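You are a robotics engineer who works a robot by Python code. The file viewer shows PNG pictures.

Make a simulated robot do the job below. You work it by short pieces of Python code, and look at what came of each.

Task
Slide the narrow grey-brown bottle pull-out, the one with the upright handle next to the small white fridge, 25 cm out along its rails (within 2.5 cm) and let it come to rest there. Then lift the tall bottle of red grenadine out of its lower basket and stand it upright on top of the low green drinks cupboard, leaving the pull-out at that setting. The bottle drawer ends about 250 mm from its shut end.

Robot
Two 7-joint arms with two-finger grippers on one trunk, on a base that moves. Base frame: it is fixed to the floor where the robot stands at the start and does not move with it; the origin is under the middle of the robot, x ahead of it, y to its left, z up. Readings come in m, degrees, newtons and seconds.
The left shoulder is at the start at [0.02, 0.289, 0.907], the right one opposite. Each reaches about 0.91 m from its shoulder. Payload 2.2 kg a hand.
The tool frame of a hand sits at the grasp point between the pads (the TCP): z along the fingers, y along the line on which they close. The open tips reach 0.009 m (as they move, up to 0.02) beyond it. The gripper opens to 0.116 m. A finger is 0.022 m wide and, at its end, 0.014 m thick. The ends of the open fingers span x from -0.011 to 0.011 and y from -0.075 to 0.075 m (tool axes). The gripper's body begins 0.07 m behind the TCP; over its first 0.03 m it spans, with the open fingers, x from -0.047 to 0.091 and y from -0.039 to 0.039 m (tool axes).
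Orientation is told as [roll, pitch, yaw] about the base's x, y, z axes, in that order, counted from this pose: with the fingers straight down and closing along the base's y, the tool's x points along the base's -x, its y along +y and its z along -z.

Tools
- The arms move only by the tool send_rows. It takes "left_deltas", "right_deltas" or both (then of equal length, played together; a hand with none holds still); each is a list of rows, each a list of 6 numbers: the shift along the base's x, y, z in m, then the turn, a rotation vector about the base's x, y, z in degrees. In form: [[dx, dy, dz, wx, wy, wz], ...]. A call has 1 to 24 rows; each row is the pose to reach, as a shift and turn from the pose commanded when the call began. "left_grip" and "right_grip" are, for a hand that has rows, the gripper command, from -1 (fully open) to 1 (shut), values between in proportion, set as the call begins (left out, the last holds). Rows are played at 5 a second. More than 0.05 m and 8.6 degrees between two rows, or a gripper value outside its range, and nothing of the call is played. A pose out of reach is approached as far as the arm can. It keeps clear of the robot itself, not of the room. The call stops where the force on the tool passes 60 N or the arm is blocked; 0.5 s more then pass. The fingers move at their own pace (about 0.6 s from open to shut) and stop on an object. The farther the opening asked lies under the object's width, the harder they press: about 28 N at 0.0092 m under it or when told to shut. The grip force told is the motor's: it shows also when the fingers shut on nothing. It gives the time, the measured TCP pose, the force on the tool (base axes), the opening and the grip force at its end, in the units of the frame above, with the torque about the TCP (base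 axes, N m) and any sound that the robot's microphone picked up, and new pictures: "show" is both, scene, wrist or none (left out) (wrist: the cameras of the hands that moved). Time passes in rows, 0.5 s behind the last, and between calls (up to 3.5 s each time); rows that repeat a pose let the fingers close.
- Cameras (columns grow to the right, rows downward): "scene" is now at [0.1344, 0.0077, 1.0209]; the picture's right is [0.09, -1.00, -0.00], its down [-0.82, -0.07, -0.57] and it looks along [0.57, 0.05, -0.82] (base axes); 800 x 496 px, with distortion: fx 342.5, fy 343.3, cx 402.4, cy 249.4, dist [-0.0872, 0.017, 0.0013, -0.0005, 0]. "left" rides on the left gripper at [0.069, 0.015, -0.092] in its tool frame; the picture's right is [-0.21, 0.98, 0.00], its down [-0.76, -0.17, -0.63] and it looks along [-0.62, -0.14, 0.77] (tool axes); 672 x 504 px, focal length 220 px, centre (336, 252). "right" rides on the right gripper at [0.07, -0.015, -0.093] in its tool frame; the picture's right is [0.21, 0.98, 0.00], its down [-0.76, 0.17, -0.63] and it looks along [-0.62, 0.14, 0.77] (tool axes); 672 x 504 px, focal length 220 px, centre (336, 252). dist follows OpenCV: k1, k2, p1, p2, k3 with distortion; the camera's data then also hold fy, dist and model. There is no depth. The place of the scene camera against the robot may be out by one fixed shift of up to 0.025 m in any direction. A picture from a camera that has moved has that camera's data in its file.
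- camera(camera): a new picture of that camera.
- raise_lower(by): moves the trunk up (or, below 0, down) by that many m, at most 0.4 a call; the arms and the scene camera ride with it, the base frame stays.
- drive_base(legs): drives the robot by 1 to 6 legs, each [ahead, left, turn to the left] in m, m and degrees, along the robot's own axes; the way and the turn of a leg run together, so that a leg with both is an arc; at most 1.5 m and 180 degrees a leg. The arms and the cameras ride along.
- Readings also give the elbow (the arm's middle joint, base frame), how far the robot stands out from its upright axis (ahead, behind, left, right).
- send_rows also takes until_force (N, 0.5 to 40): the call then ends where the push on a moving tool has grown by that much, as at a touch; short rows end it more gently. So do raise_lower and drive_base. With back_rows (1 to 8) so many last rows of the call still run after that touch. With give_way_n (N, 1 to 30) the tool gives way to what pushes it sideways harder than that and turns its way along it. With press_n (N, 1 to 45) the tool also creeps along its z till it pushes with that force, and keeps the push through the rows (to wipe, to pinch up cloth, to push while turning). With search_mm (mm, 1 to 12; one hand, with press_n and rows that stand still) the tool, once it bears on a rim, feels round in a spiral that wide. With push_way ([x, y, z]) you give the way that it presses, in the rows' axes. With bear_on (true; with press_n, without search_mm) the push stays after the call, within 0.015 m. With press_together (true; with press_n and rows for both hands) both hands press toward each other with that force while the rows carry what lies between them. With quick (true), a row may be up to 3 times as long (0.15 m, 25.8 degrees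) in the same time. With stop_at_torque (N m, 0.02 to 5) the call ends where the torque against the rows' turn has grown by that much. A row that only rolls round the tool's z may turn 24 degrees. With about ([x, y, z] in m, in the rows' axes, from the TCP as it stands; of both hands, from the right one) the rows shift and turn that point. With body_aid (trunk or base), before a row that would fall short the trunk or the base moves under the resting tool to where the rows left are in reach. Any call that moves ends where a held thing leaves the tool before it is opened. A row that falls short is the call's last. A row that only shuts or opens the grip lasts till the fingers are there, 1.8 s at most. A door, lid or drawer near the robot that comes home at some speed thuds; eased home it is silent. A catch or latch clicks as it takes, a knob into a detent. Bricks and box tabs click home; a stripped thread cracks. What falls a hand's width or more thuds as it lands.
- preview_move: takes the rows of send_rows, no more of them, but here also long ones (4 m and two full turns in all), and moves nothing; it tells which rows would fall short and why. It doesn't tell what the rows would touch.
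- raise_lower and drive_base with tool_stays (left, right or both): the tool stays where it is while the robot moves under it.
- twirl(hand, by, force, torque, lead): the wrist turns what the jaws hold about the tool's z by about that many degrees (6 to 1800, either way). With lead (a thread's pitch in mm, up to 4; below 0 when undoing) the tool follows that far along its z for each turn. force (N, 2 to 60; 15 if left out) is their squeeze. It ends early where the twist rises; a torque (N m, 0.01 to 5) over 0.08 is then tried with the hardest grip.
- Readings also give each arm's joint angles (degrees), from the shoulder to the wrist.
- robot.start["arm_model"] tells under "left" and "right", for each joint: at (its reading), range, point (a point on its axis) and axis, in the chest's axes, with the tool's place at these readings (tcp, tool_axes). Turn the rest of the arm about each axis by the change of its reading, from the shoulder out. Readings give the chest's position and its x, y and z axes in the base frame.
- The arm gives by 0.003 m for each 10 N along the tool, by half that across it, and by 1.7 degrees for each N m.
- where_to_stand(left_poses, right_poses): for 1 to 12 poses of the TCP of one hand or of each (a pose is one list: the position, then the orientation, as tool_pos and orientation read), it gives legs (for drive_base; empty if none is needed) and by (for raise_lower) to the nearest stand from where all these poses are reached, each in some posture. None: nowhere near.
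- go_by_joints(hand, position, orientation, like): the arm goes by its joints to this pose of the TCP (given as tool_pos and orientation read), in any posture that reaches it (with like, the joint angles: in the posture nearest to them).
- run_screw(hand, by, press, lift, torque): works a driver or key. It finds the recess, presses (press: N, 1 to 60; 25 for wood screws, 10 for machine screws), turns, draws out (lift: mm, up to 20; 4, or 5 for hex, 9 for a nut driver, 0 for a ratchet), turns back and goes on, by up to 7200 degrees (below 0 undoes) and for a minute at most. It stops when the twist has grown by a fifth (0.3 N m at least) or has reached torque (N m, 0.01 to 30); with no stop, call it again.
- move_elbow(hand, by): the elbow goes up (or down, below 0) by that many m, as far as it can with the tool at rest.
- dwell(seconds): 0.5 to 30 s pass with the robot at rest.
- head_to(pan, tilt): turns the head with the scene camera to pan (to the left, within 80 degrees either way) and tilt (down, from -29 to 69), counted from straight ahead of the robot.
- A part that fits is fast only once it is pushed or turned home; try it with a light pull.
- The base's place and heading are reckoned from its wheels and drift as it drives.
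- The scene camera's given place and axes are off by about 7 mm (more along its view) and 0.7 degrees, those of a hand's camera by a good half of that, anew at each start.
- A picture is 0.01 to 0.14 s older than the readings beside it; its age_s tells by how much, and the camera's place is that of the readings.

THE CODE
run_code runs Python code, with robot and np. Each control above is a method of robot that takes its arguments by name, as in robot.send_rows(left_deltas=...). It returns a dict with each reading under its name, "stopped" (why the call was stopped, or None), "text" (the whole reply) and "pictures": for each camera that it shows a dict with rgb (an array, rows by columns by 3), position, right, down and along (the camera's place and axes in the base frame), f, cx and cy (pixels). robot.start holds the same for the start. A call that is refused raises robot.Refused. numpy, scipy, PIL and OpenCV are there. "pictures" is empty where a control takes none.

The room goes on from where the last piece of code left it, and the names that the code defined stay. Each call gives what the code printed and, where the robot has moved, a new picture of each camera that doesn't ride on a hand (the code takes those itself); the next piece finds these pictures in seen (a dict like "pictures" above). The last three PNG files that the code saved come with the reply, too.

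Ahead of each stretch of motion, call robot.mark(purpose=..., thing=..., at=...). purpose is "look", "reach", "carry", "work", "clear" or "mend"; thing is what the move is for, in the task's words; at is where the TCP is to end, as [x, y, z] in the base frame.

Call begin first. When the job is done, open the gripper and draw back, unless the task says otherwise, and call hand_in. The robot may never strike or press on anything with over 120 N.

Request:
begin()

```text
The code runs in /workdir/runs/start0.
time_s: 0.0
left_tool_pos: [0.5617, 0.2031, 0.6084]
left_orientation: [0.1, 0.1, 0.0]
left_contact_force: [0.6, -0.7, -0.5]
left_moment: [-0.01, 0.0, -0.03]
left_opening: 0.1144
left_gripper_force: 0.0
left_joint angles: [122.2, -4.3, 8.7, 86.9, -8.9, -35.5, 15.5]
left_elbow: [0.3438, 0.2562, 1.074]
right_tool_pos: [0.5607, -0.1713, 0.6091]
right_orientation: [0.1, 0.2, 0.0]
right_contact_force: [0.0, -0.1, 0.1]
right_moment: [0.0, 0.01, 0.02]
right_opening: 0.1142
right_gripper_force: 0.0
right_joint angles: [105.7, 20.2, 50.7, 85.3, 110.1, 58.9, -125.7]
right_elbow: [0.3616, -0.3936, 0.9831]
trunk travel left (down, up): [-0.051, 0.439]
robot x, y, heading: [-0.0022, -0.0013, -0.1]
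stands out: [0.618, 0.311, 0.35, 0.475]
chest position: [0.0041, -0.0008, 0.9063]
chest axes: [[1.0, 0.0, -0.0051], [0.0, 1.0, 0.0005], [0.0051, -0.0005, 1.0]]
head pan, tilt: [5.2, 54.9]
at 0 s; pictures: scene
```

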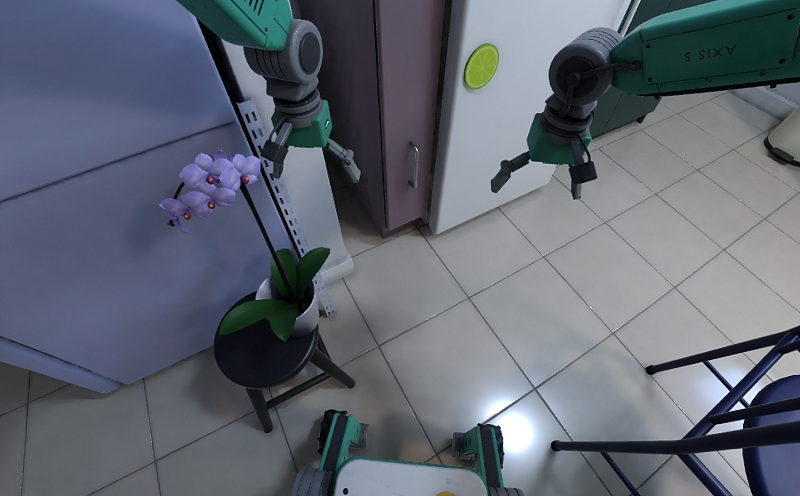

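```python
import numpy as np, cv2
from PIL import Image
s=robot.start
print(s.keys())
for k,v in s.items():
    if k not in('pictures',): print(k, v)
print({k:{kk:vv for kk,vv in v.items() if kk!='rgb'} for k,v in s['pictures'].items()})
def save(p,name,scale=1):
    im=Image.fromarray(p['rgb'] if isinstance(p,dict) else p)
    if scale!=1: im=im.resize((int(im.width*scale),int(im.height*scale)),Image.LANCZOS)
    im.save(name)
r=robot.camera(camera='left'); print(r.keys()); save(r['pictures']['left'],'l.png')
r2=robot.camera(camera='right'); save(r2['pictures']['right'],'r.png')
save(s['pictures']['scene'],'s.png',2)
P0=s['pictures']['scene']; PL0=r['pictures']['left']; PR0=r2['pictures']['right']
```

```text
dict_keys(['stopped', 'text', 'time_s', 'left_tool_pos', 'left_orientation', 'left_contact_force', 'left_moment', 'left_opening', 'left_gripper_force', 'left_joint angles', 'left_elbow', 'right_tool_pos', 'right_orientation', 'right_contact_force', 'right_moment', 'right_opening', 'right_gripper_force', 'right_joint angles', 'right_elbow', 'trunk travel left (down, up)', 'robot x, y, heading', 'stands out', 'chest position', 'chest axes', 'head pan, tilt', 'pictures', 'arm_model'])
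stopped None
text time_s: 0.0
left_tool_pos: [0.5617, 0.2031, 0.6084]
left_orientation: [0.1, 0.1, 0.0]
left_contact_force: [0.6, -0.7, -0.5]
left_moment: [-0.01, 0.0, -0.03]
left_opening: 0.1144
left_gripper_force: 0.0
left_joint angles: [122.2, -4.3, 8.7, 86.9, -8.9, -35.5, 15.5]
left_elbow: [0.3438, 0.2562, 1.074]
right_tool_pos: [0.5607, -0.1713, 0.6091]
right_orientation: [0.1, 0.2, 0.0]
right_contact_force: [0.0, -0.1, 0.1]
right_moment: [0.0, 0.01, 0.02]
right_opening: 0.1142
right_gripper_force: 0.0
right_joint angles: [105.7, 20.2, 50.7, 85.3, 110.1, 58.9, -125.7]
right_elbow: [0.3616, -0.3936, 0.9831]
trunk travel left (down, up): [-0.051, 0.439]
robot x, y, heading: [-0.0022, -0.0013, -0.1]
stands out: [0.618, 0.311, 0.35, 0.475]
chest position: [0.0041, -0.0008, 0.9063]
chest axes: [[1.0, 0.0, -0.0051], [0.0, 1.0, 0.0005], [0.0051, -0.0005, 1.0]]
head pan, tilt: [5.2, 54.9]
time_s 0.0
left_tool_pos [0.5617, 0.2031, 0.6084]
left_orientation [0.1, 0.1, 0.0]
left_contact_force [0.6, -0.7, -0.5]
left_moment [-0.01, 0.0, -0.03]
left_opening 0.1144
left_gripper_force 0.0
left_joint angles [122.2, -4.3, 8.7, 86.9, -8.9, -35.5, 15.5]
left_elbow [0.3438, 0.2562, 1.074]
right_tool_pos [0.5607, -0.1713, 0.6091]
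right_orientation [0.1, 0.2, 0.0]
right_contact_force [0.0, -0.1, 0.1]
right_moment [0.0, 0.01, 0.02]
right_opening 0.1142
right_gripper_force 0.0
right_joint angles [105.7, 20.2, 50.7, 85.3, 110.1, 58.9, -125.7]
right_elbow [0.3616, -0.3936, 0.9831]
trunk travel left (down, up) [-0.051, 0.439]
robot x, y, heading [-0.0022, -0.0013, -0.1]
stands out [0.618, 0.311, 0.35, 0.475]
chest position [0.0041, -0.0008, 0.9063]
chest axes [[1.0, 0.0, -0.0051], [0.0, 1.0, 0.0005], [0.0051, -0.0005, 1.0]]
head pan, tilt [5.2, 54.9]
arm_model {'left': {'at': [122.22, -4.3, 8.72, 86.86, -8.87, -35.49, 15.49], 'range': [[-66.0, 170.0], [-23.0, 147.0], [-147.0, 147.0], [2.0, 144.0], [-164.0, 164.0], [-115.0, 115.0], [-172.0, 172.0]], 'point': [[0.0153, 0.2161, 0.001], [0.0153, 0.289, 0.001], [0.1072, 0.2809, 0.0595], [0.3377, 0.2571, 0.1698], [0.4241, 0.2383, 0.101], [0.5536, 0.2028, -0.0838], [0.5541, 0.2028, -0.1388]], 'axis': [[0.0, -1.0, 0.0005], [-0.5375, 0.0004, 0.8433], [-0.8409, 0.0747, -0.536], [0.144, 0.9856, -0.0886], [-0.5669, 0.1555, 0.8089], [-0.2673, -0.9636, -0.0021], [-0.0093, 0.0004, 1.0]], 'slides': [False, False, False, False, False, False, False], 'tcp': [0.5555, 0.2027, -0.2914], 'tool_axes': [[-1.0, 0.0002, -0.0093], [0.0002, 1.0, -0.0004], [0.0093, -0.0004, -1.0]]}, 'right': {'at': [105.75, 20.25, 50.68, 85.29, 110.1, 58.91, -125.69], 'range': [[-66.0, 170.0], [-23.0, 147.0], [-147.0, 147.0], [2.0, 144.0], [-164.0, 164.0], [-115.0, 115.0], [-172.0, 172.0]], 'point': [[0.0153, -0.2152, 0.0012], [0.0153, -0.2881, 0.0013], [0.1138, -0.3259, 0.0296], [0.3571, -0.3914, 0.079], [0.4384, -0.3293, 0.0333], [0.5537, -0.1706, -0.0837], [0.5542, -0.1706, -0.1387]], 'axis': [[0.0, -1.0, 0.0005], [0.2763, -0.0005, -0.9611], [0.9017, -0.346, 0.2594], [-0.0031, 0.5948, 0.8038],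 [0.505, 0.6947, -0.5122], [-0.8116, 0.5841, -0.0079], [0.0093, -0.0006, -1.0]], 'slides': [False, False, False, False, False, False, False], 'tcp': [0.5557, -0.1707, -0.2913], 'tool_axes': [[-1.0, 0.0008, -0.0093], [0.0008, 1.0, -0.0006], [0.0093, -0.0006, -1.0]]}}
{'scene': {'position': array([0.1344, 0.0077, 1.0209]), 'right': array([ 0.09  , -0.9959, -0.001 ]), 'down': array([-0.8181, -0.0734, -0.5704]), 'along': array([ 0.568 ,  0.0521, -0.8214]), 'f': 342.5, 'cx': 402.4, 'cy': 249.4, 'fy': 343.3, 'dist': array([-0.0872,  0.017 ,  0.0013, -0.0005,  0.    ]), 'model': 'radial', 'age_s': 0.023}, 'right': {'position': array([ 0.4927, -0.1872,  0.7009]), 'right': array([-2.134e-01,  9.770e-01,  6.000e-04]), 'down': array([0.7573, 0.1651, 0.6319]), 'along': array([ 0.6172,  0.1353, -0.775 ]), 'f': 220.4, 'cx': 336.0, 'cy': 252.0, 'age_s': 0.041}, 'left': {'position': array([0.4925, 0.2169, 0.7004]), 'right': array([2.147e-01, 9.767e-01, 9.000e-04]), 'down': array([ 0.7576, -0.1671,  0.631 ]), 'along': array([ 0.6165, -0.1348, -0.7757]), 'f': 220.4, 'cx': 336.0, 'cy': 252.0, 'age_s': 0.022}}
dict_keys(['stopped', 'text', 'taken', 'pictures'])
at 0 s; pictures: l.png, r.png, s.png
```

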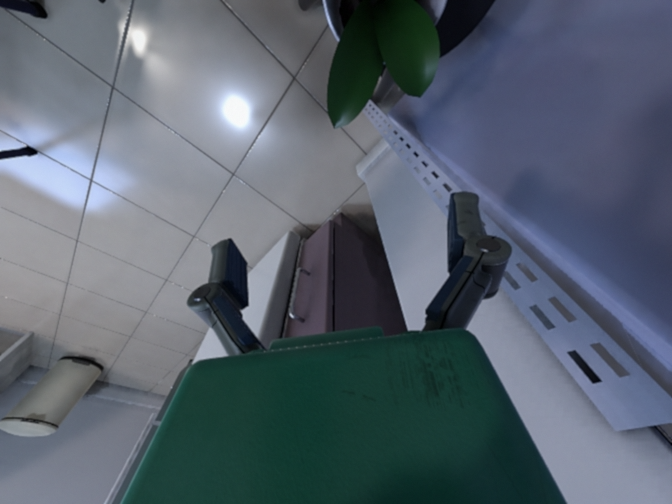

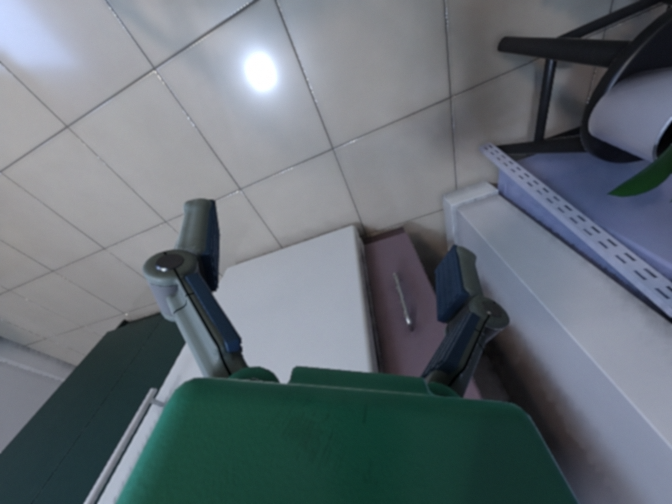

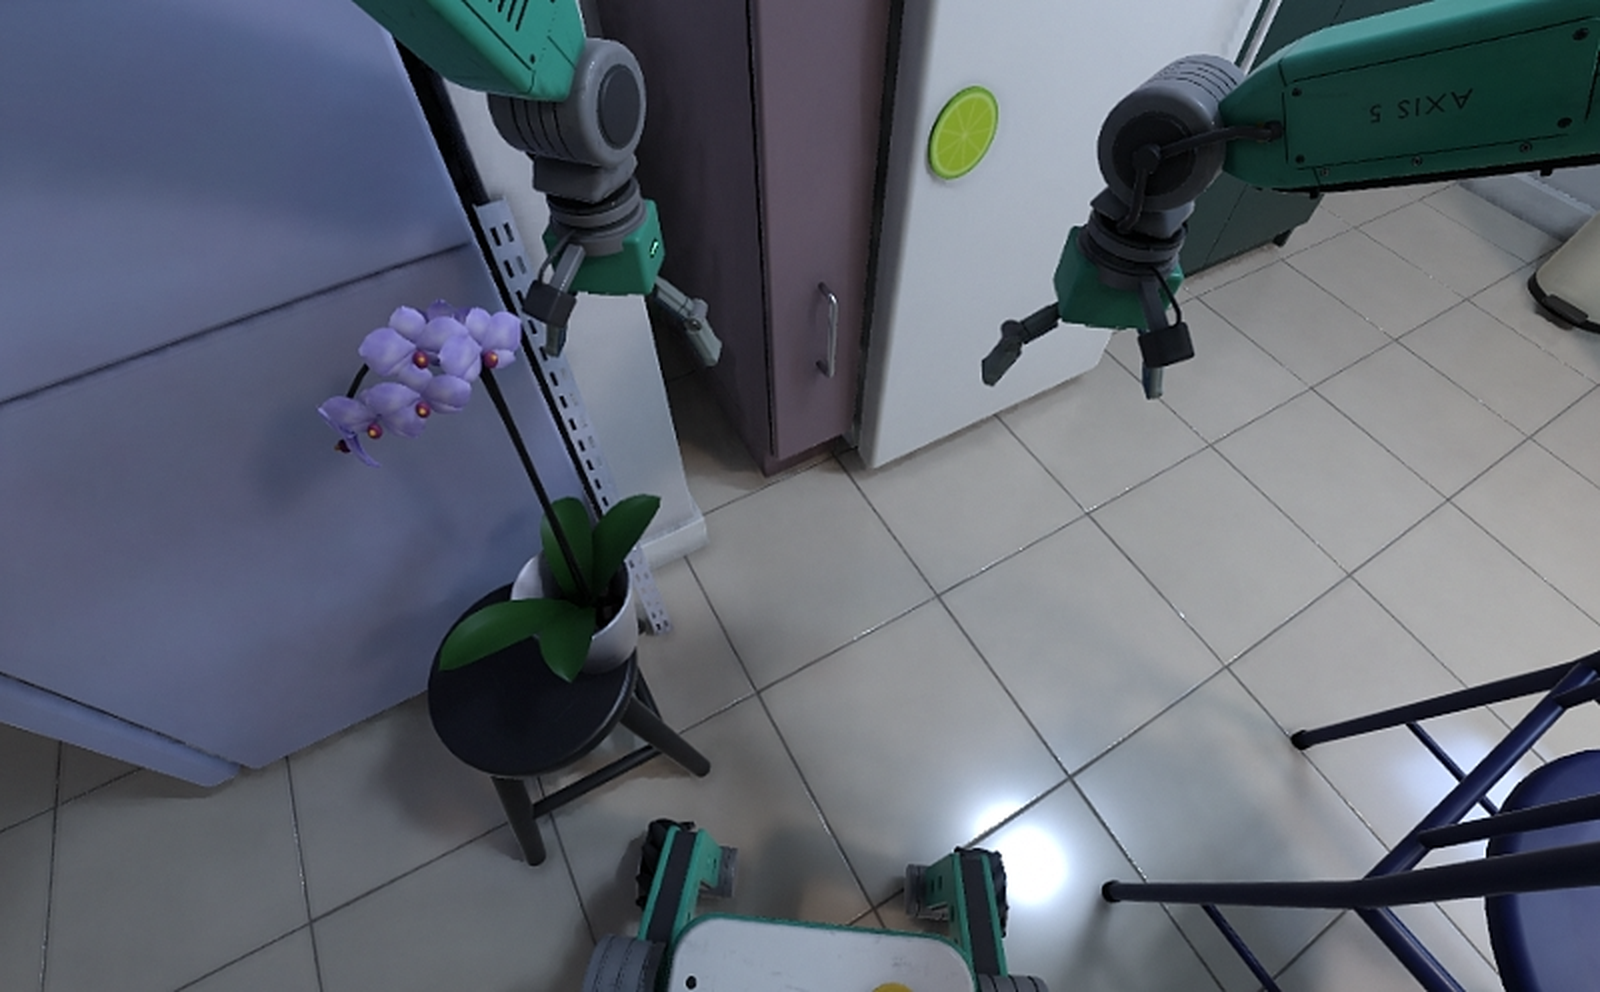

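```python
def ray(p,u,v):
    if 'dist' in p:
        K=np.array([[p['f'],0,p['cx']],[0,p.get('fy',p['f']),p['cy']],[0,0,1]])
        x,y=cv2.undistortPointsIter(np.array([[[u,v]]],float),K,np.array(p['dist']),None,None,(3,100,1e-9))[0,0]
    else:
        x,y=(u-p['cx'])/p['f'],(v-p['cy'])/p['f']
    d=x*np.array(p['right'])+y*np.array(p['down'])+np.array(p['along'])
    return np.array(p['position']),d/np.linalg.norm(d)
def onz(p,u,v,z=0):
    o,d=ray(p,u,v); return o+d*(z-o[2])/d[2]
def onplane(p,u,v,pt,n):
    o,d=ray(p,u,v); return o+d*np.dot(np.array(pt)-o,n)/np.dot(d,n)
def proj(p,X):
    X=np.atleast_2d(X)-np.array(p['position'])
    c=np.stack([X@np.array(p['right']),X@np.array(p['down']),X@np.array(p['along'])],1)
    x,y=c[:,0]/c[:,2],c[:,1]/c[:,2]
    if 'dist' in p:
        k1,k2,p1,p2,k3=p['dist']; r2=x*x+y*y; g=1+k1*r2+k2*r2**2+k3*r2**3
        x,y=x*g+2*p1*x*y+p2*(r2+2*x*x), y*g+p1*(r2+2*y*y)+2*p2*x*y
    return np.stack([p['f']*x+p['cx'],p.get('fy',p['f'])*y+p['cy']],1)
def tri(*obs):
    A=np.zeros((3,3));b=np.zeros(3);rs=[]
    for p,u,v in obs:
        o,d=ray(p,u,v);M=np.eye(3)-np.outer(d,d);A+=M;b+=M@o;rs.append((o,M))
    X=np.linalg.solve(A,b)
    return X,[float(np.linalg.norm(M@(X-o))) for o,M in rs]
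def crop(p,box,name,scale=4,gain=1.0,gamma=1.0):
    a=p['rgb'][box[1]:box[3],box[0]:box[2]].astype(float)/255
    a=np.clip((a**gamma)*gain,0,1)
    im=Image.fromarray((a*255).astype(np.uint8)); im=im.resize((im.width*scale,im.height*scale),Image.BICUBIC); im.save(name)
np.set_printoptions(precision=4,suppress=True)
for n,(u,v) in dict(plinthL=(384,238),plinthR=(420,226),fr_L=(436,235),fr_R=(548,185),wallcorner=(353,274),stool1=(353,386),stool2=(268,430),chair1=(650,370),chair2=(555,446),green_leg=(640,122),strip=(330,316)).items():
    print(n,onz(P0,u,v))
robot.mark(purpose='look',thing='bottle pull-out and green drinks cupboard',at=[0.5607,-0.1713,0.6091])
r=robot.head_to(pan=-15,tilt=25); P1=r['pictures']['scene']; print(r['text']); save(P1,'s.png',2)
```

```text
plinthL [0.8855 0.1452 0.    ]
plinthR [0.9543 0.0154 0.    ]
fr_L [ 0.9168 -0.0469  0.    ]
fr_R [ 1.2288 -0.5164  0.    ]
wallcorner [0.722  0.2336 0.    ]
stool1 [0.3527 0.1709 0.    ]
stool2 [0.212  0.3837 0.    ]
chair1 [ 0.4642 -0.7198  0.    ]
chair2 [ 0.2405 -0.3926  0.    ]
green_leg [ 1.7665 -1.1018  0.    ]
strip [0.5605 0.281  0.    ]
time_s: 1.4
left_tool_pos: [0.5613, 0.2031, 0.6083]
left_orientation: [0.2, 0.1, 0.0]
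left_contact_force: [0.1, 0.5, 0.0]
left_moment: [-0.01, -0.02, -0.01]
left_opening: 0.1144
left_gripper_force: 0.0
left_joint angles: [122.2, -4.3, 8.7, 86.9, -8.9, -35.5, 15.5]
left_elbow: [0.344, 0.2566, 1.0737]
right_tool_pos: [0.5606, -0.1717, 0.6095]
right_orientation: [0.2, 0.2, -0.1]
right_contact_force: [1.0, 0.4, 0.0]
right_moment: [-0.01, -0.03, -0.02]
right_opening: 0.1142
right_gripper_force: 0.1
right_joint angles: [105.8, 20.3, 50.7, 85.3, 110.2, 59.0, -125.8]
right_elbow: [0.3616, -0.3936, 0.9831]
trunk travel left (down, up): [-0.051, 0.439]
robot x, y, heading: [-0.0022, -0.0013, -0.1]
stands out: [0.618, 0.311, 0.35, 0.476]
chest position: [0.004, -0.0008, 0.9063]
chest axes: [[1.0, 0.0, -0.0051], [0.0, 1.0, 0.0005], [0.0051, -0.0005, 1.0]]
head pan, tilt: [-14.9, 25.1]
at 1 s; pictures: scene, s.png
```

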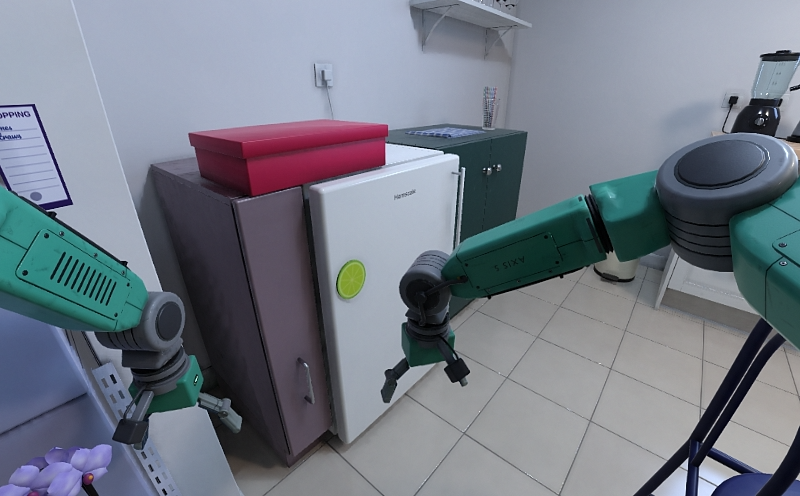

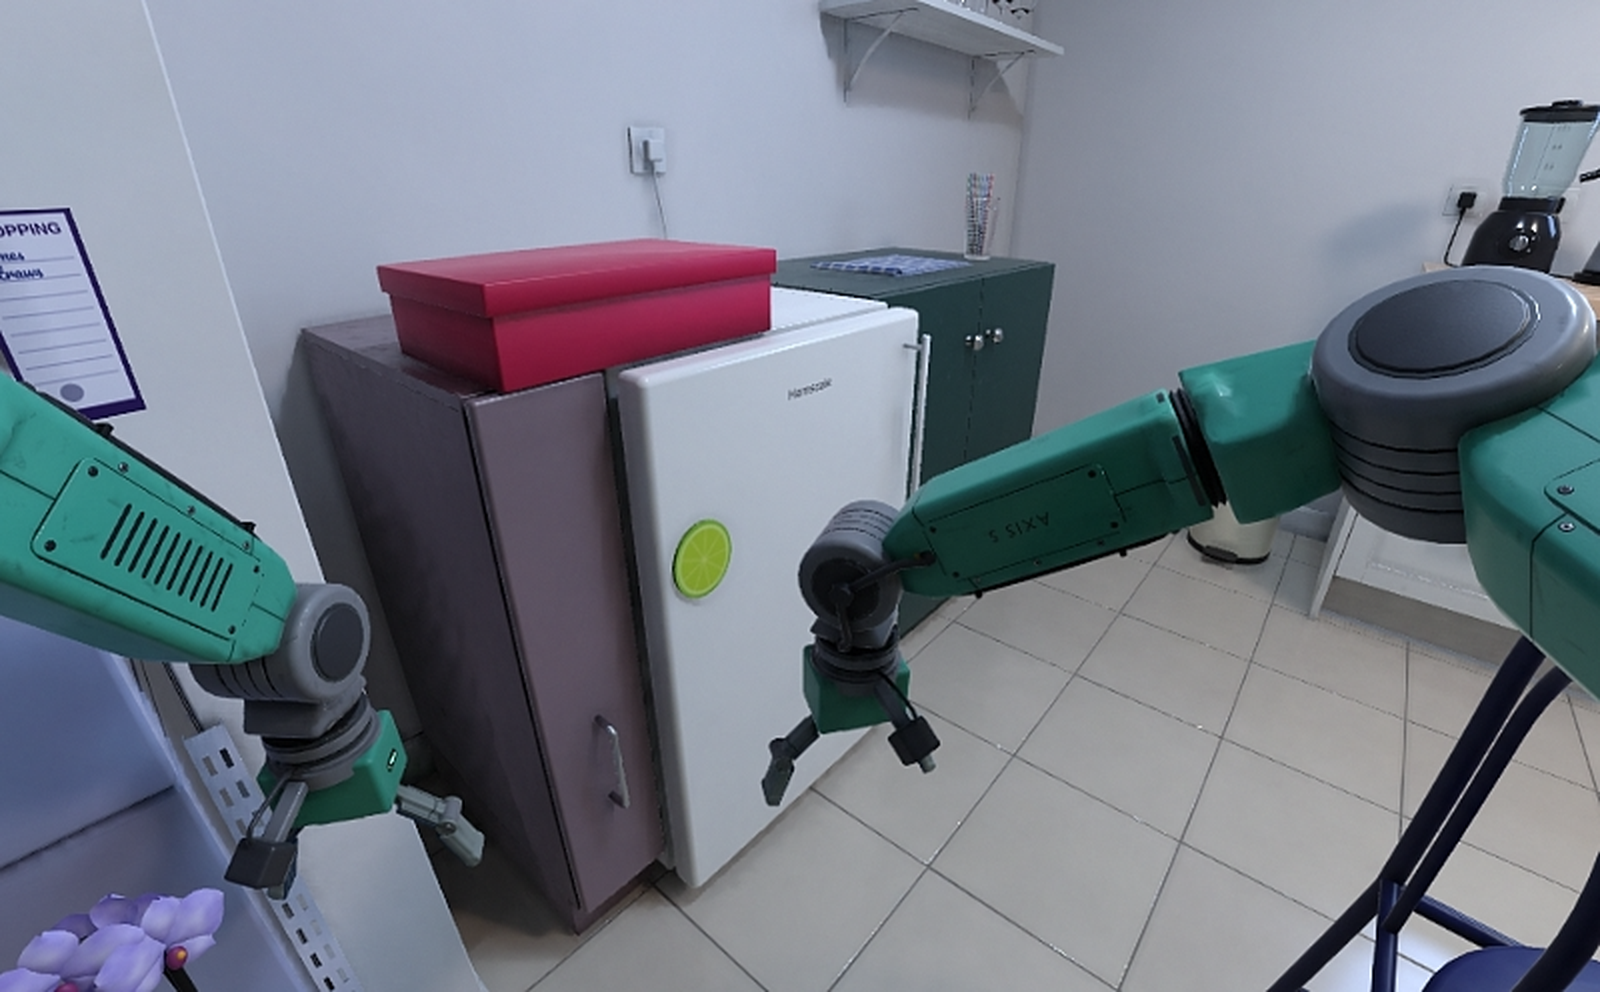

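```python
def ortho(ps,name,xr=(-0.6,2.6),yr=(-2.2,1.0),res=0.003,z=0,extra=None):
    xs=np.arange(xr[1],xr[0],-res); ys=np.arange(yr[1],yr[0],-res)
    X,Y=np.meshgrid(xs,ys,indexing='ij'); W=np.stack([X.ravel(),Y.ravel(),np.full(X.size,z)],1)
    out=np.zeros(X.shape+(3,),np.uint8)
    for p in ps:
        uv=proj(p,W); D=W-p['position']; dz=D@p['along']; cs=dz/np.linalg.norm(D,axis=1)
        h,w=p['rgb'].shape[:2]
        ok=((cs>0.5)&(uv[:,0]>0)&(uv[:,0]<w-1)&(uv[:,1]>0)&(uv[:,1]<h-1)).reshape(X.shape)
        m=cv2.remap(p['rgb'],uv[:,0].reshape(X.shape).astype(np.float32),uv[:,1].reshape(X.shape).astype(np.float32),cv2.INTER_LINEAR)
        out[ok]=m[ok]
    f=lambda x,y:(int((yr[1]-y)/res),int((xr[1]-x)/res))
    for x in np.arange(np.ceil(xr[0]*2)/2,xr[1],0.5):
        cv2.line(out,f(x,yr[0]),f(x,yr[1]),(255,255,0),1); cv2.putText(out,'x%.1f'%x,f(x,yr[1]),0,0.5,(255,255,0))
    for y in np.arange(np.ceil(yr[0]*2)/2,yr[1],0.5):
        cv2.line(out,f(xr[0],y),f(xr[1],y),(255,255,0),1); cv2.putText(out,'y%.1f'%y,f(xr[1]-0.06,y),0,0.5,(255,255,0))
    if extra: extra(out,f)
    Image.fromarray(out).save(name)
ortho([P1,P0],'o.png')
crop(P0,(360,110,470,250),'c0.png',7,gamma=0.7)
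crop(PR0,(340,210,470,380),'c1.png',6,gamma=0.7)
print({k:v for k,v in P1.items() if k!='rgb'})
```

```text
{'position': array([ 0.1618, -0.032 ,  1.0776]), 'right': array([-0.2577, -0.9662,  0.0008]), 'down': array([-0.4143,  0.1098, -0.9035]), 'along': array([ 0.8729, -0.2332, -0.4286]), 'f': 342.5, 'cx': 402.4, 'cy': 249.4, 'fy': 343.3, 'dist': array([-0.0872,  0.017 ,  0.0013, -0.0005,  0.    ]), 'model': 'radial', 'age_s': 0.041}
at 1 s; pictures: o.png, c0.png, c1.png
```

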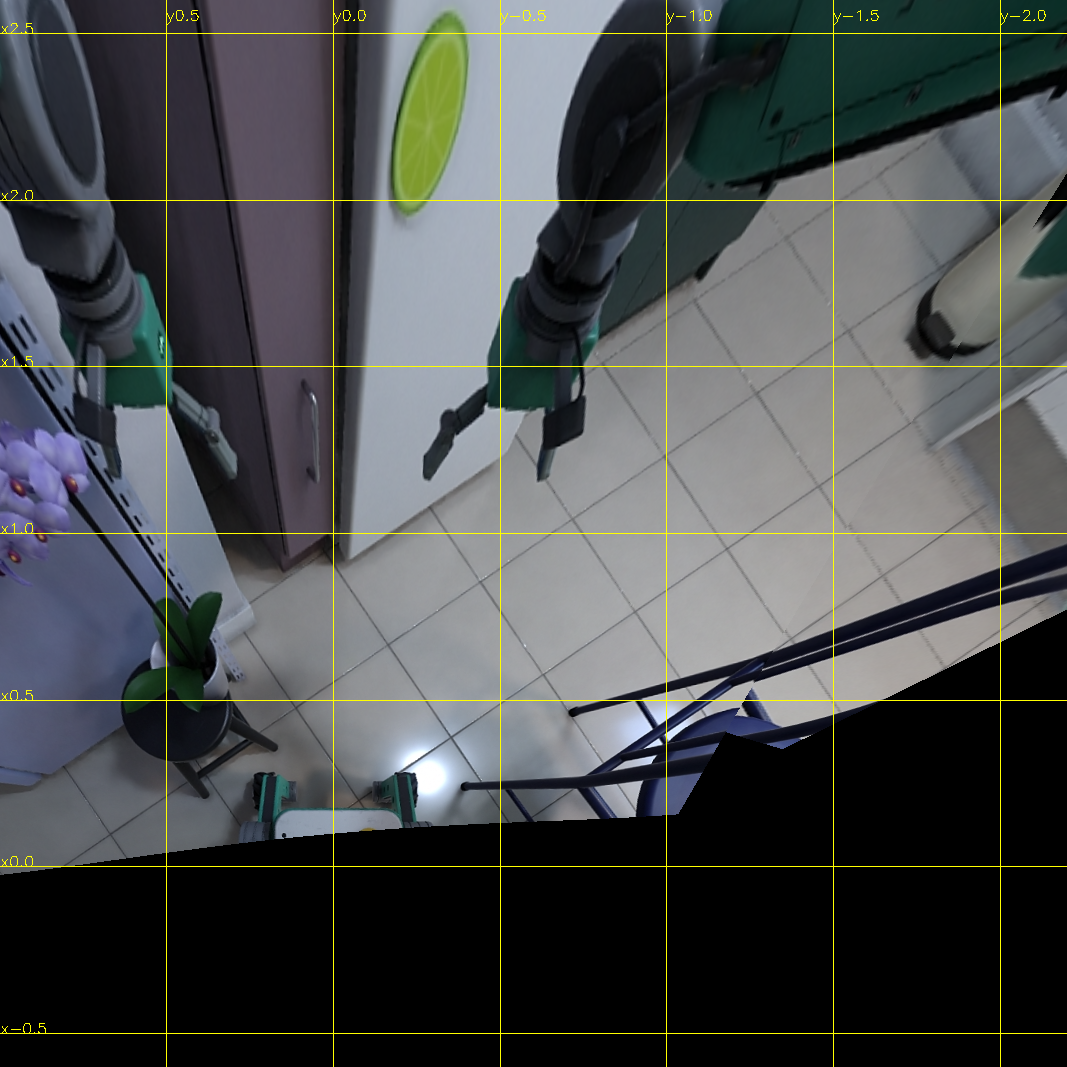

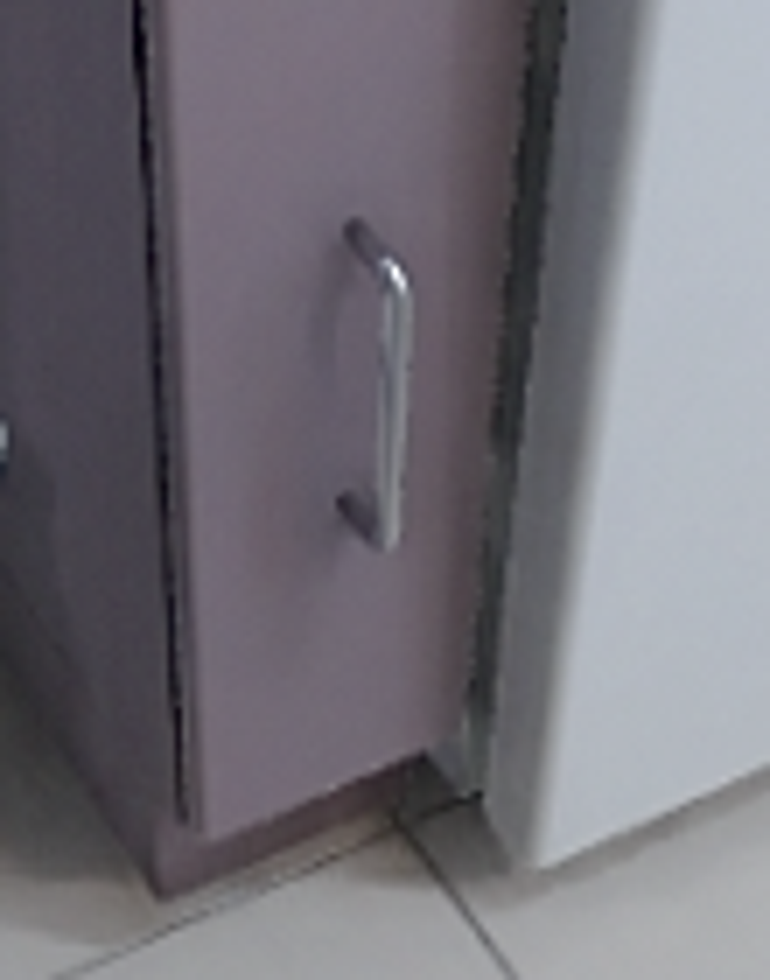

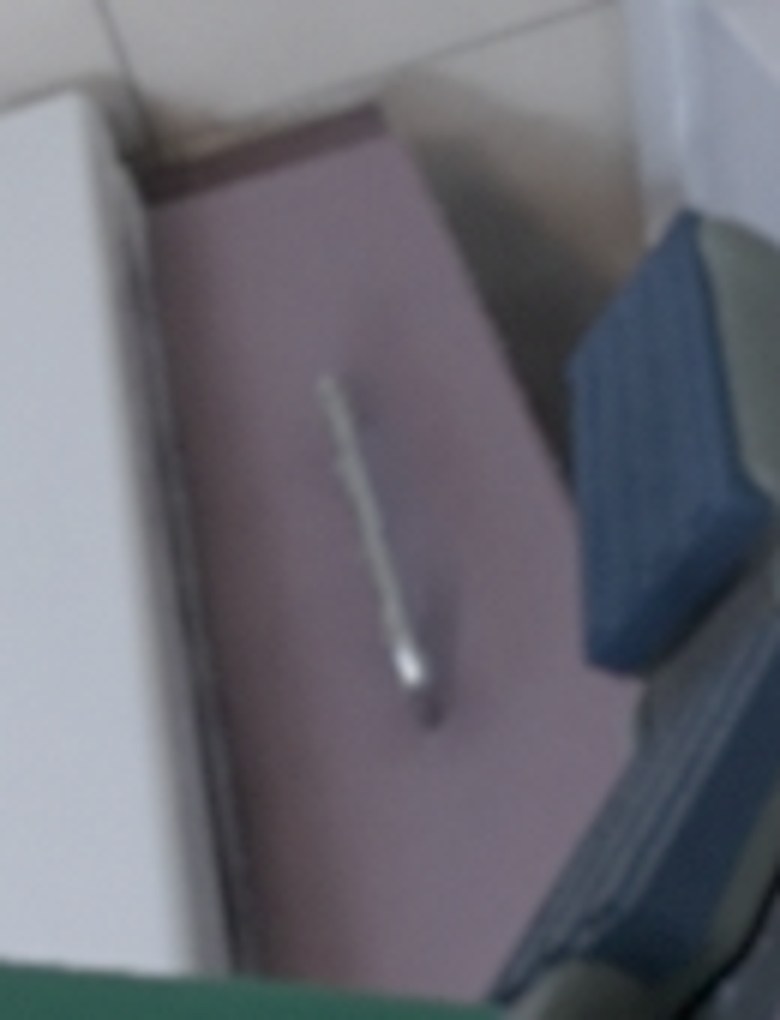

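```python
crop(PL0,(270,200,370,340),'c0.png',7,gamma=0.7)
crop(P1,(220,170,370,480),'c1.png',4,gamma=0.7)
# handle bar top corner, bottom corner
print(tri((P0,360+394/7,110+272/7),(PR0,340+407/6,210+665/6)))
print(tri((P0,360+388/7,110+542/7),(PR0,340+327/6,210+382/6)))
print('posts',tri((P0,360+352/7,110+228/7),(PR0,340+432/6,210+718/6)))
print('front BL',tri((P0,360+205/7,110+835/7),(PR0,340+392/6,210+135/6)))
print('plinth L',tri((P0,360+162/7,110+898/7),(PR0,340+372/6,210+102/6)), onz(PR0,340+372/6,210+102/6))
# tile directions
def tile_dir(p,xr,yr,res=0.002):
    xs=np.arange(xr[0],xr[1],res); ys=np.arange(yr[0],yr[1],res)
    X,Y=np.meshgrid(xs,ys,indexing='ij'); W=np.stack([X.ravel(),Y.ravel(),np.zeros(X.size)],1)
    uv=proj(p,W); g=cv2.cvtColor(p['rgb'],cv2.COLOR_RGB2GRAY).astype(np.float32)
    m=cv2.remap(g,uv[:,0].reshape(X.shape).astype(np.float32),uv[:,1].reshape(X.shape).astype(np.float32),cv2.INTER_LINEAR,borderMode=cv2.BORDER_REPLICATE)
    d=np.clip(cv2.GaussianBlur(m,(0,0),6)-m,-5,25).ravel()
    out=[]
    for a0 in (33,123):
        best=[]
        for a in np.arange(a0-6,a0+6,0.1):
            t=W[:,0]*np.cos(np.radians(a))+W[:,1]*np.sin(np.radians(a))
            h=np.bincount(((t-t.min())/0.003).astype(int),d)
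            best.append(((h**2).sum(),a))
        out.append(round(max(best)[1],1))
    return out
print(tile_dir(P0,(0.5,0.9),(-0.65,0.1)),tile_dir(P0,(0.6,1.15),(-1.1,-0.45)),tile_dir(P1,(0.8,1.3),(-1.5,-0.7)),tile_dir(PR0,(0.5,0.85),(-0.7,0.15)),tile_dir(PL0,(0.45,0.85),(-0.7,0.15)))
```

```text
(array([0.8432, 0.0369, 0.4473]), [0.003651082399194632, 0.0036510823991943607])
(array([0.8357, 0.0342, 0.3186]), [0.001810568802110162, 0.001810568802110248])
posts (array([0.8633, 0.0539, 0.4516]), [0.0026803777432248778, 0.002680377743224992])
front BL (array([0.8348, 0.1153, 0.1167]), [0.0021802971775069582, 0.0021802971775068667])
plinth L (array([0.8737, 0.1461, 0.0126]), [0.0008763101113246316, 0.0008763101113248279]) [0.8797 0.1516 0.    ]
[np.float64(34.2), np.float64(124.1)] [np.float64(34.4), np.float64(124.1)] [np.float64(34.5), np.float64(124.1)] [np.float64(34.3), np.float64(124.4)] [np.float64(34.6), np.float64(125.0)]
at 1 s; pictures: c0.png, c1.png
```

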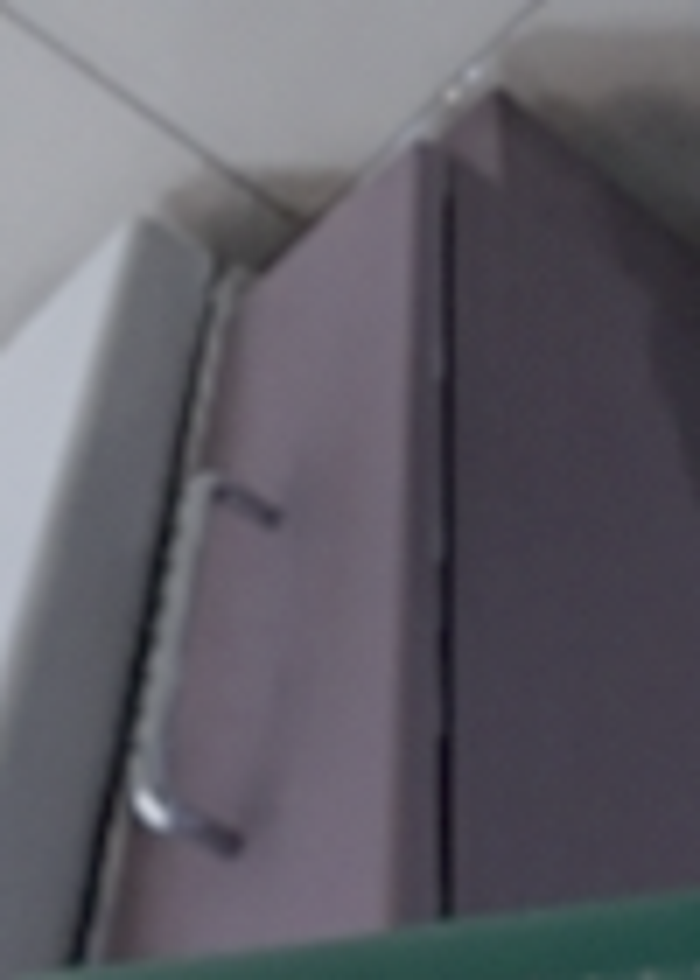

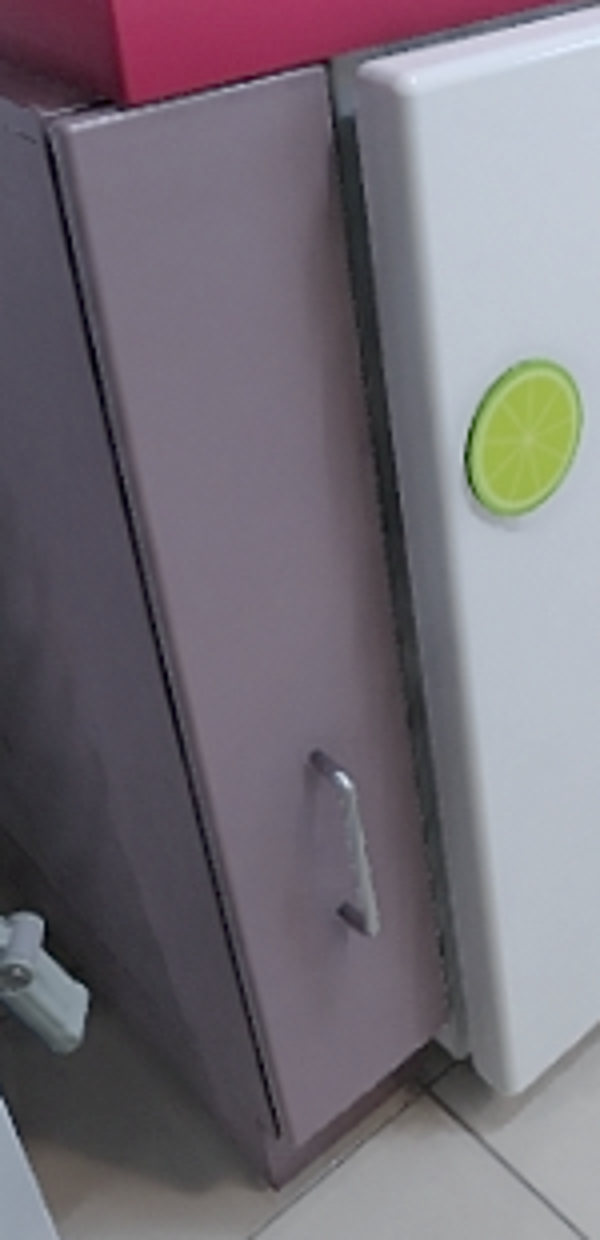

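```python
TH=np.radians(34.3); A=np.array([np.cos(TH),np.sin(TH),0]); B=np.array([-np.sin(TH),np.cos(TH),0]); Z=np.array([0,0,1.])
RM=np.stack([A,B,Z],1)
room=lambda X: np.array(X)@RM
base=lambda a,b,z: RM@np.array([a,b,z])
def T(*o):
    X,e=tri(*o); return room(X),np.round(e,4)
L=lambda x,y:(PL0,270+x/7,200+y/7); S0=lambda x,y:(P0,360+x/7,110+y/7); R0=lambda x,y:(PR0,340+x/6,210+y/6); S1=lambda x,y:(P1,220+x/4,170+y/4)
print('top corner',T(L(147,805),R0(407,665)),T(L(147,805),R0(407,665),S0(394,272),S1(343,780)))
print('bot corner',T(L(207,485),R0(327,382)),T(L(207,485),R0(327,382),S0(388,542),S1(372,930)))
print('top post',T(L(238,846),R0(432,718)),T(L(238,846),R0(432,718),S0(352,228),S1(315,757)))
print('front BL',T(L(418,142),R0(392,135)),T(L(418,142),R0(392,135),S0(205,835),S1(297,1145)))
print('plinth',T(L(500,92),R0(372,102)),T(L(500,92),R0(372,102),S0(162,898),S1(273,1190)))
print('fridge BL',T(L(138,215),R0(75,92)),T(L(138,215),R0(75,92),S0(535,868),S1(510,1095)))
for n,(u,v) in dict(wallcorner=(353,274),wall2=(322,285),wall3=(346,250),stool1=(353,386),stool2=(268,430),chair1=(650,370),chair2=(555,446),green_leg=(640,122),strip=(330,316),bin=(775,160),bigfr=(125,384)).items():
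    print(n,room(onz(P0,u,v)))
for n,(u,v) in dict(counter=(658,309),counter2=(750,333),bin=(610,283)).items():
    print(n,room(onz(P1,u,v)))
fp=lambda p,u,v,a: room(onplane(p,u,v,A*a,A))
print('front top',fp(*S1(68,127),0.745),fp(*S1(326,67),0.745),fp(*S1(448,1020),0.745))
print('fridge top',fp(*S1(405,80),0.70),fp(P1,459,156,0.70))
print('green',fp(P1,527,132,0.83),fp(P1,443,148,0.83))
```

```text
top corner (array([ 0.7276, -0.4425,  0.4339]), array([0.0029, 0.0029])) (array([ 0.7291, -0.448 ,  0.4365]), array([0.008 , 0.0045, 0.0061, 0.0053]))
bot corner (array([ 0.7274, -0.442 ,  0.2974]), array([0.0016, 0.0016])) (array([ 0.7266, -0.4472,  0.3004]), array([0.0072, 0.0046, 0.0057, 0.0056]))
top post (array([ 0.7594, -0.4398,  0.4357]), array([0.0038, 0.0038])) (array([ 0.7599, -0.4463,  0.4378]), array([0.009 , 0.0054, 0.0062, 0.0059]))
front BL (array([ 0.762 , -0.3732,  0.1021]), array([0.001, 0.001])) (array([ 0.7607, -0.3755,  0.1078]), array([0.0052, 0.0021, 0.0036, 0.0035]))
plinth (array([ 0.813 , -0.37  , -0.0022]), array([0.0007, 0.0007])) (array([ 0.8115, -0.3713,  0.0027]), array([0.0035, 0.0012, 0.0034, 0.0021]))
fridge BL (array([ 0.7118, -0.5343,  0.0364]), array([0.0011, 0.0011])) (array([ 0.7113, -0.5366,  0.0397]), array([0.0045, 0.0021, 0.0038, 0.0041]))
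wallcorner [ 0.7281 -0.214   0.    ]
wall2 [ 0.74   -0.1033  0.    ]
wall3 [ 0.8327 -0.2336  0.    ]
stool1 [ 0.3877 -0.0575  0.    ]
stool2 [0.3914 0.1975 0.    ]
chair1 [-0.0221 -0.8562  0.    ]
chair2 [-0.0226 -0.4598  0.    ]
green_leg [ 0.8384 -1.9057  0.    ]
strip [ 0.6214 -0.0837  0.    ]
bin [ 0.3027 -2.314   0.    ]
bigfr [0.7133 0.5531 0.    ]
counter [ 0.013  -2.1894  0.    ]
counter2 [-0.41   -2.2576  0.    ]
bin [ 0.2956 -2.3209  0.    ]
front top [ 0.745  -0.3738  0.8891] [ 0.745  -0.5169  0.8874] [ 0.745  -0.5118  0.1348]
fridge top [ 0.7    -0.535   0.8842] [ 0.7    -1.0722  0.8828]
green [ 0.83   -1.9506  0.8809] [ 0.83   -1.1714  0.8828]
at 1 s; pictures: none, as the robot has not moved
```

```python
robot.mark(purpose='look',thing='way past the bar chair to the green drinks cupboard',at=[0.5607,-0.1713,0.6091])
r=robot.head_to(pan=-78,tilt=48); P2=r['pictures']['scene']; save(P2,'s.png',2)
```

```text
at 3 s; pictures: scene, s.png
```

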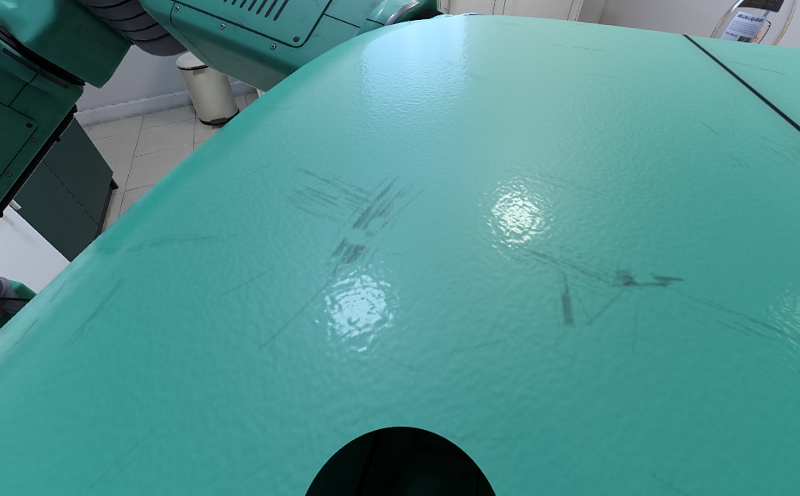

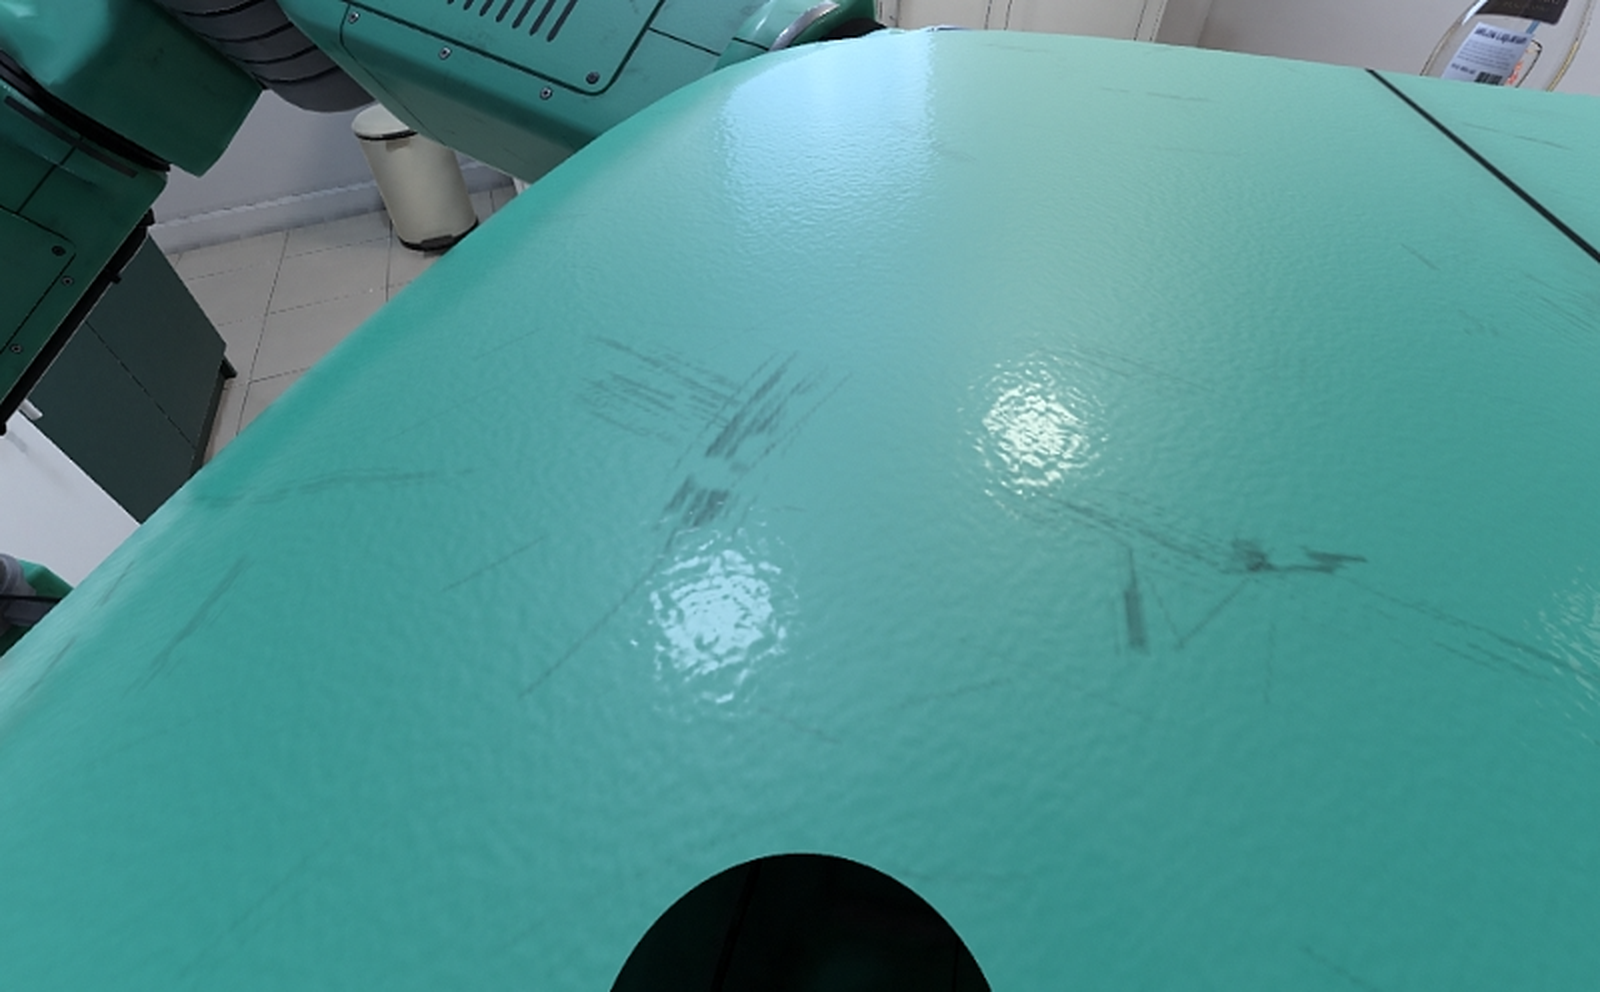

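```python
r=robot.head_to(pan=-62,tilt=12); P3=r['pictures']['scene']; save(P3,'s.png',2)
print({k:v for k,v in P3.items() if k!='rgb'})
```

```text
{'position': array([ 0.1028, -0.1116,  1.1064]), 'right': array([-0.8834, -0.4686,  0.0042]), 'down': array([-0.102 ,  0.1834, -0.9777]), 'along': array([ 0.4574, -0.8641, -0.2098]), 'f': 342.5, 'cx': 402.4, 'cy': 249.4, 'fy': 343.3, 'dist': array([-0.0872,  0.017 ,  0.0013, -0.0005,  0.    ]), 'model': 'radial', 'age_s': 0.029}
at 4 s; pictures: scene, s.png
```

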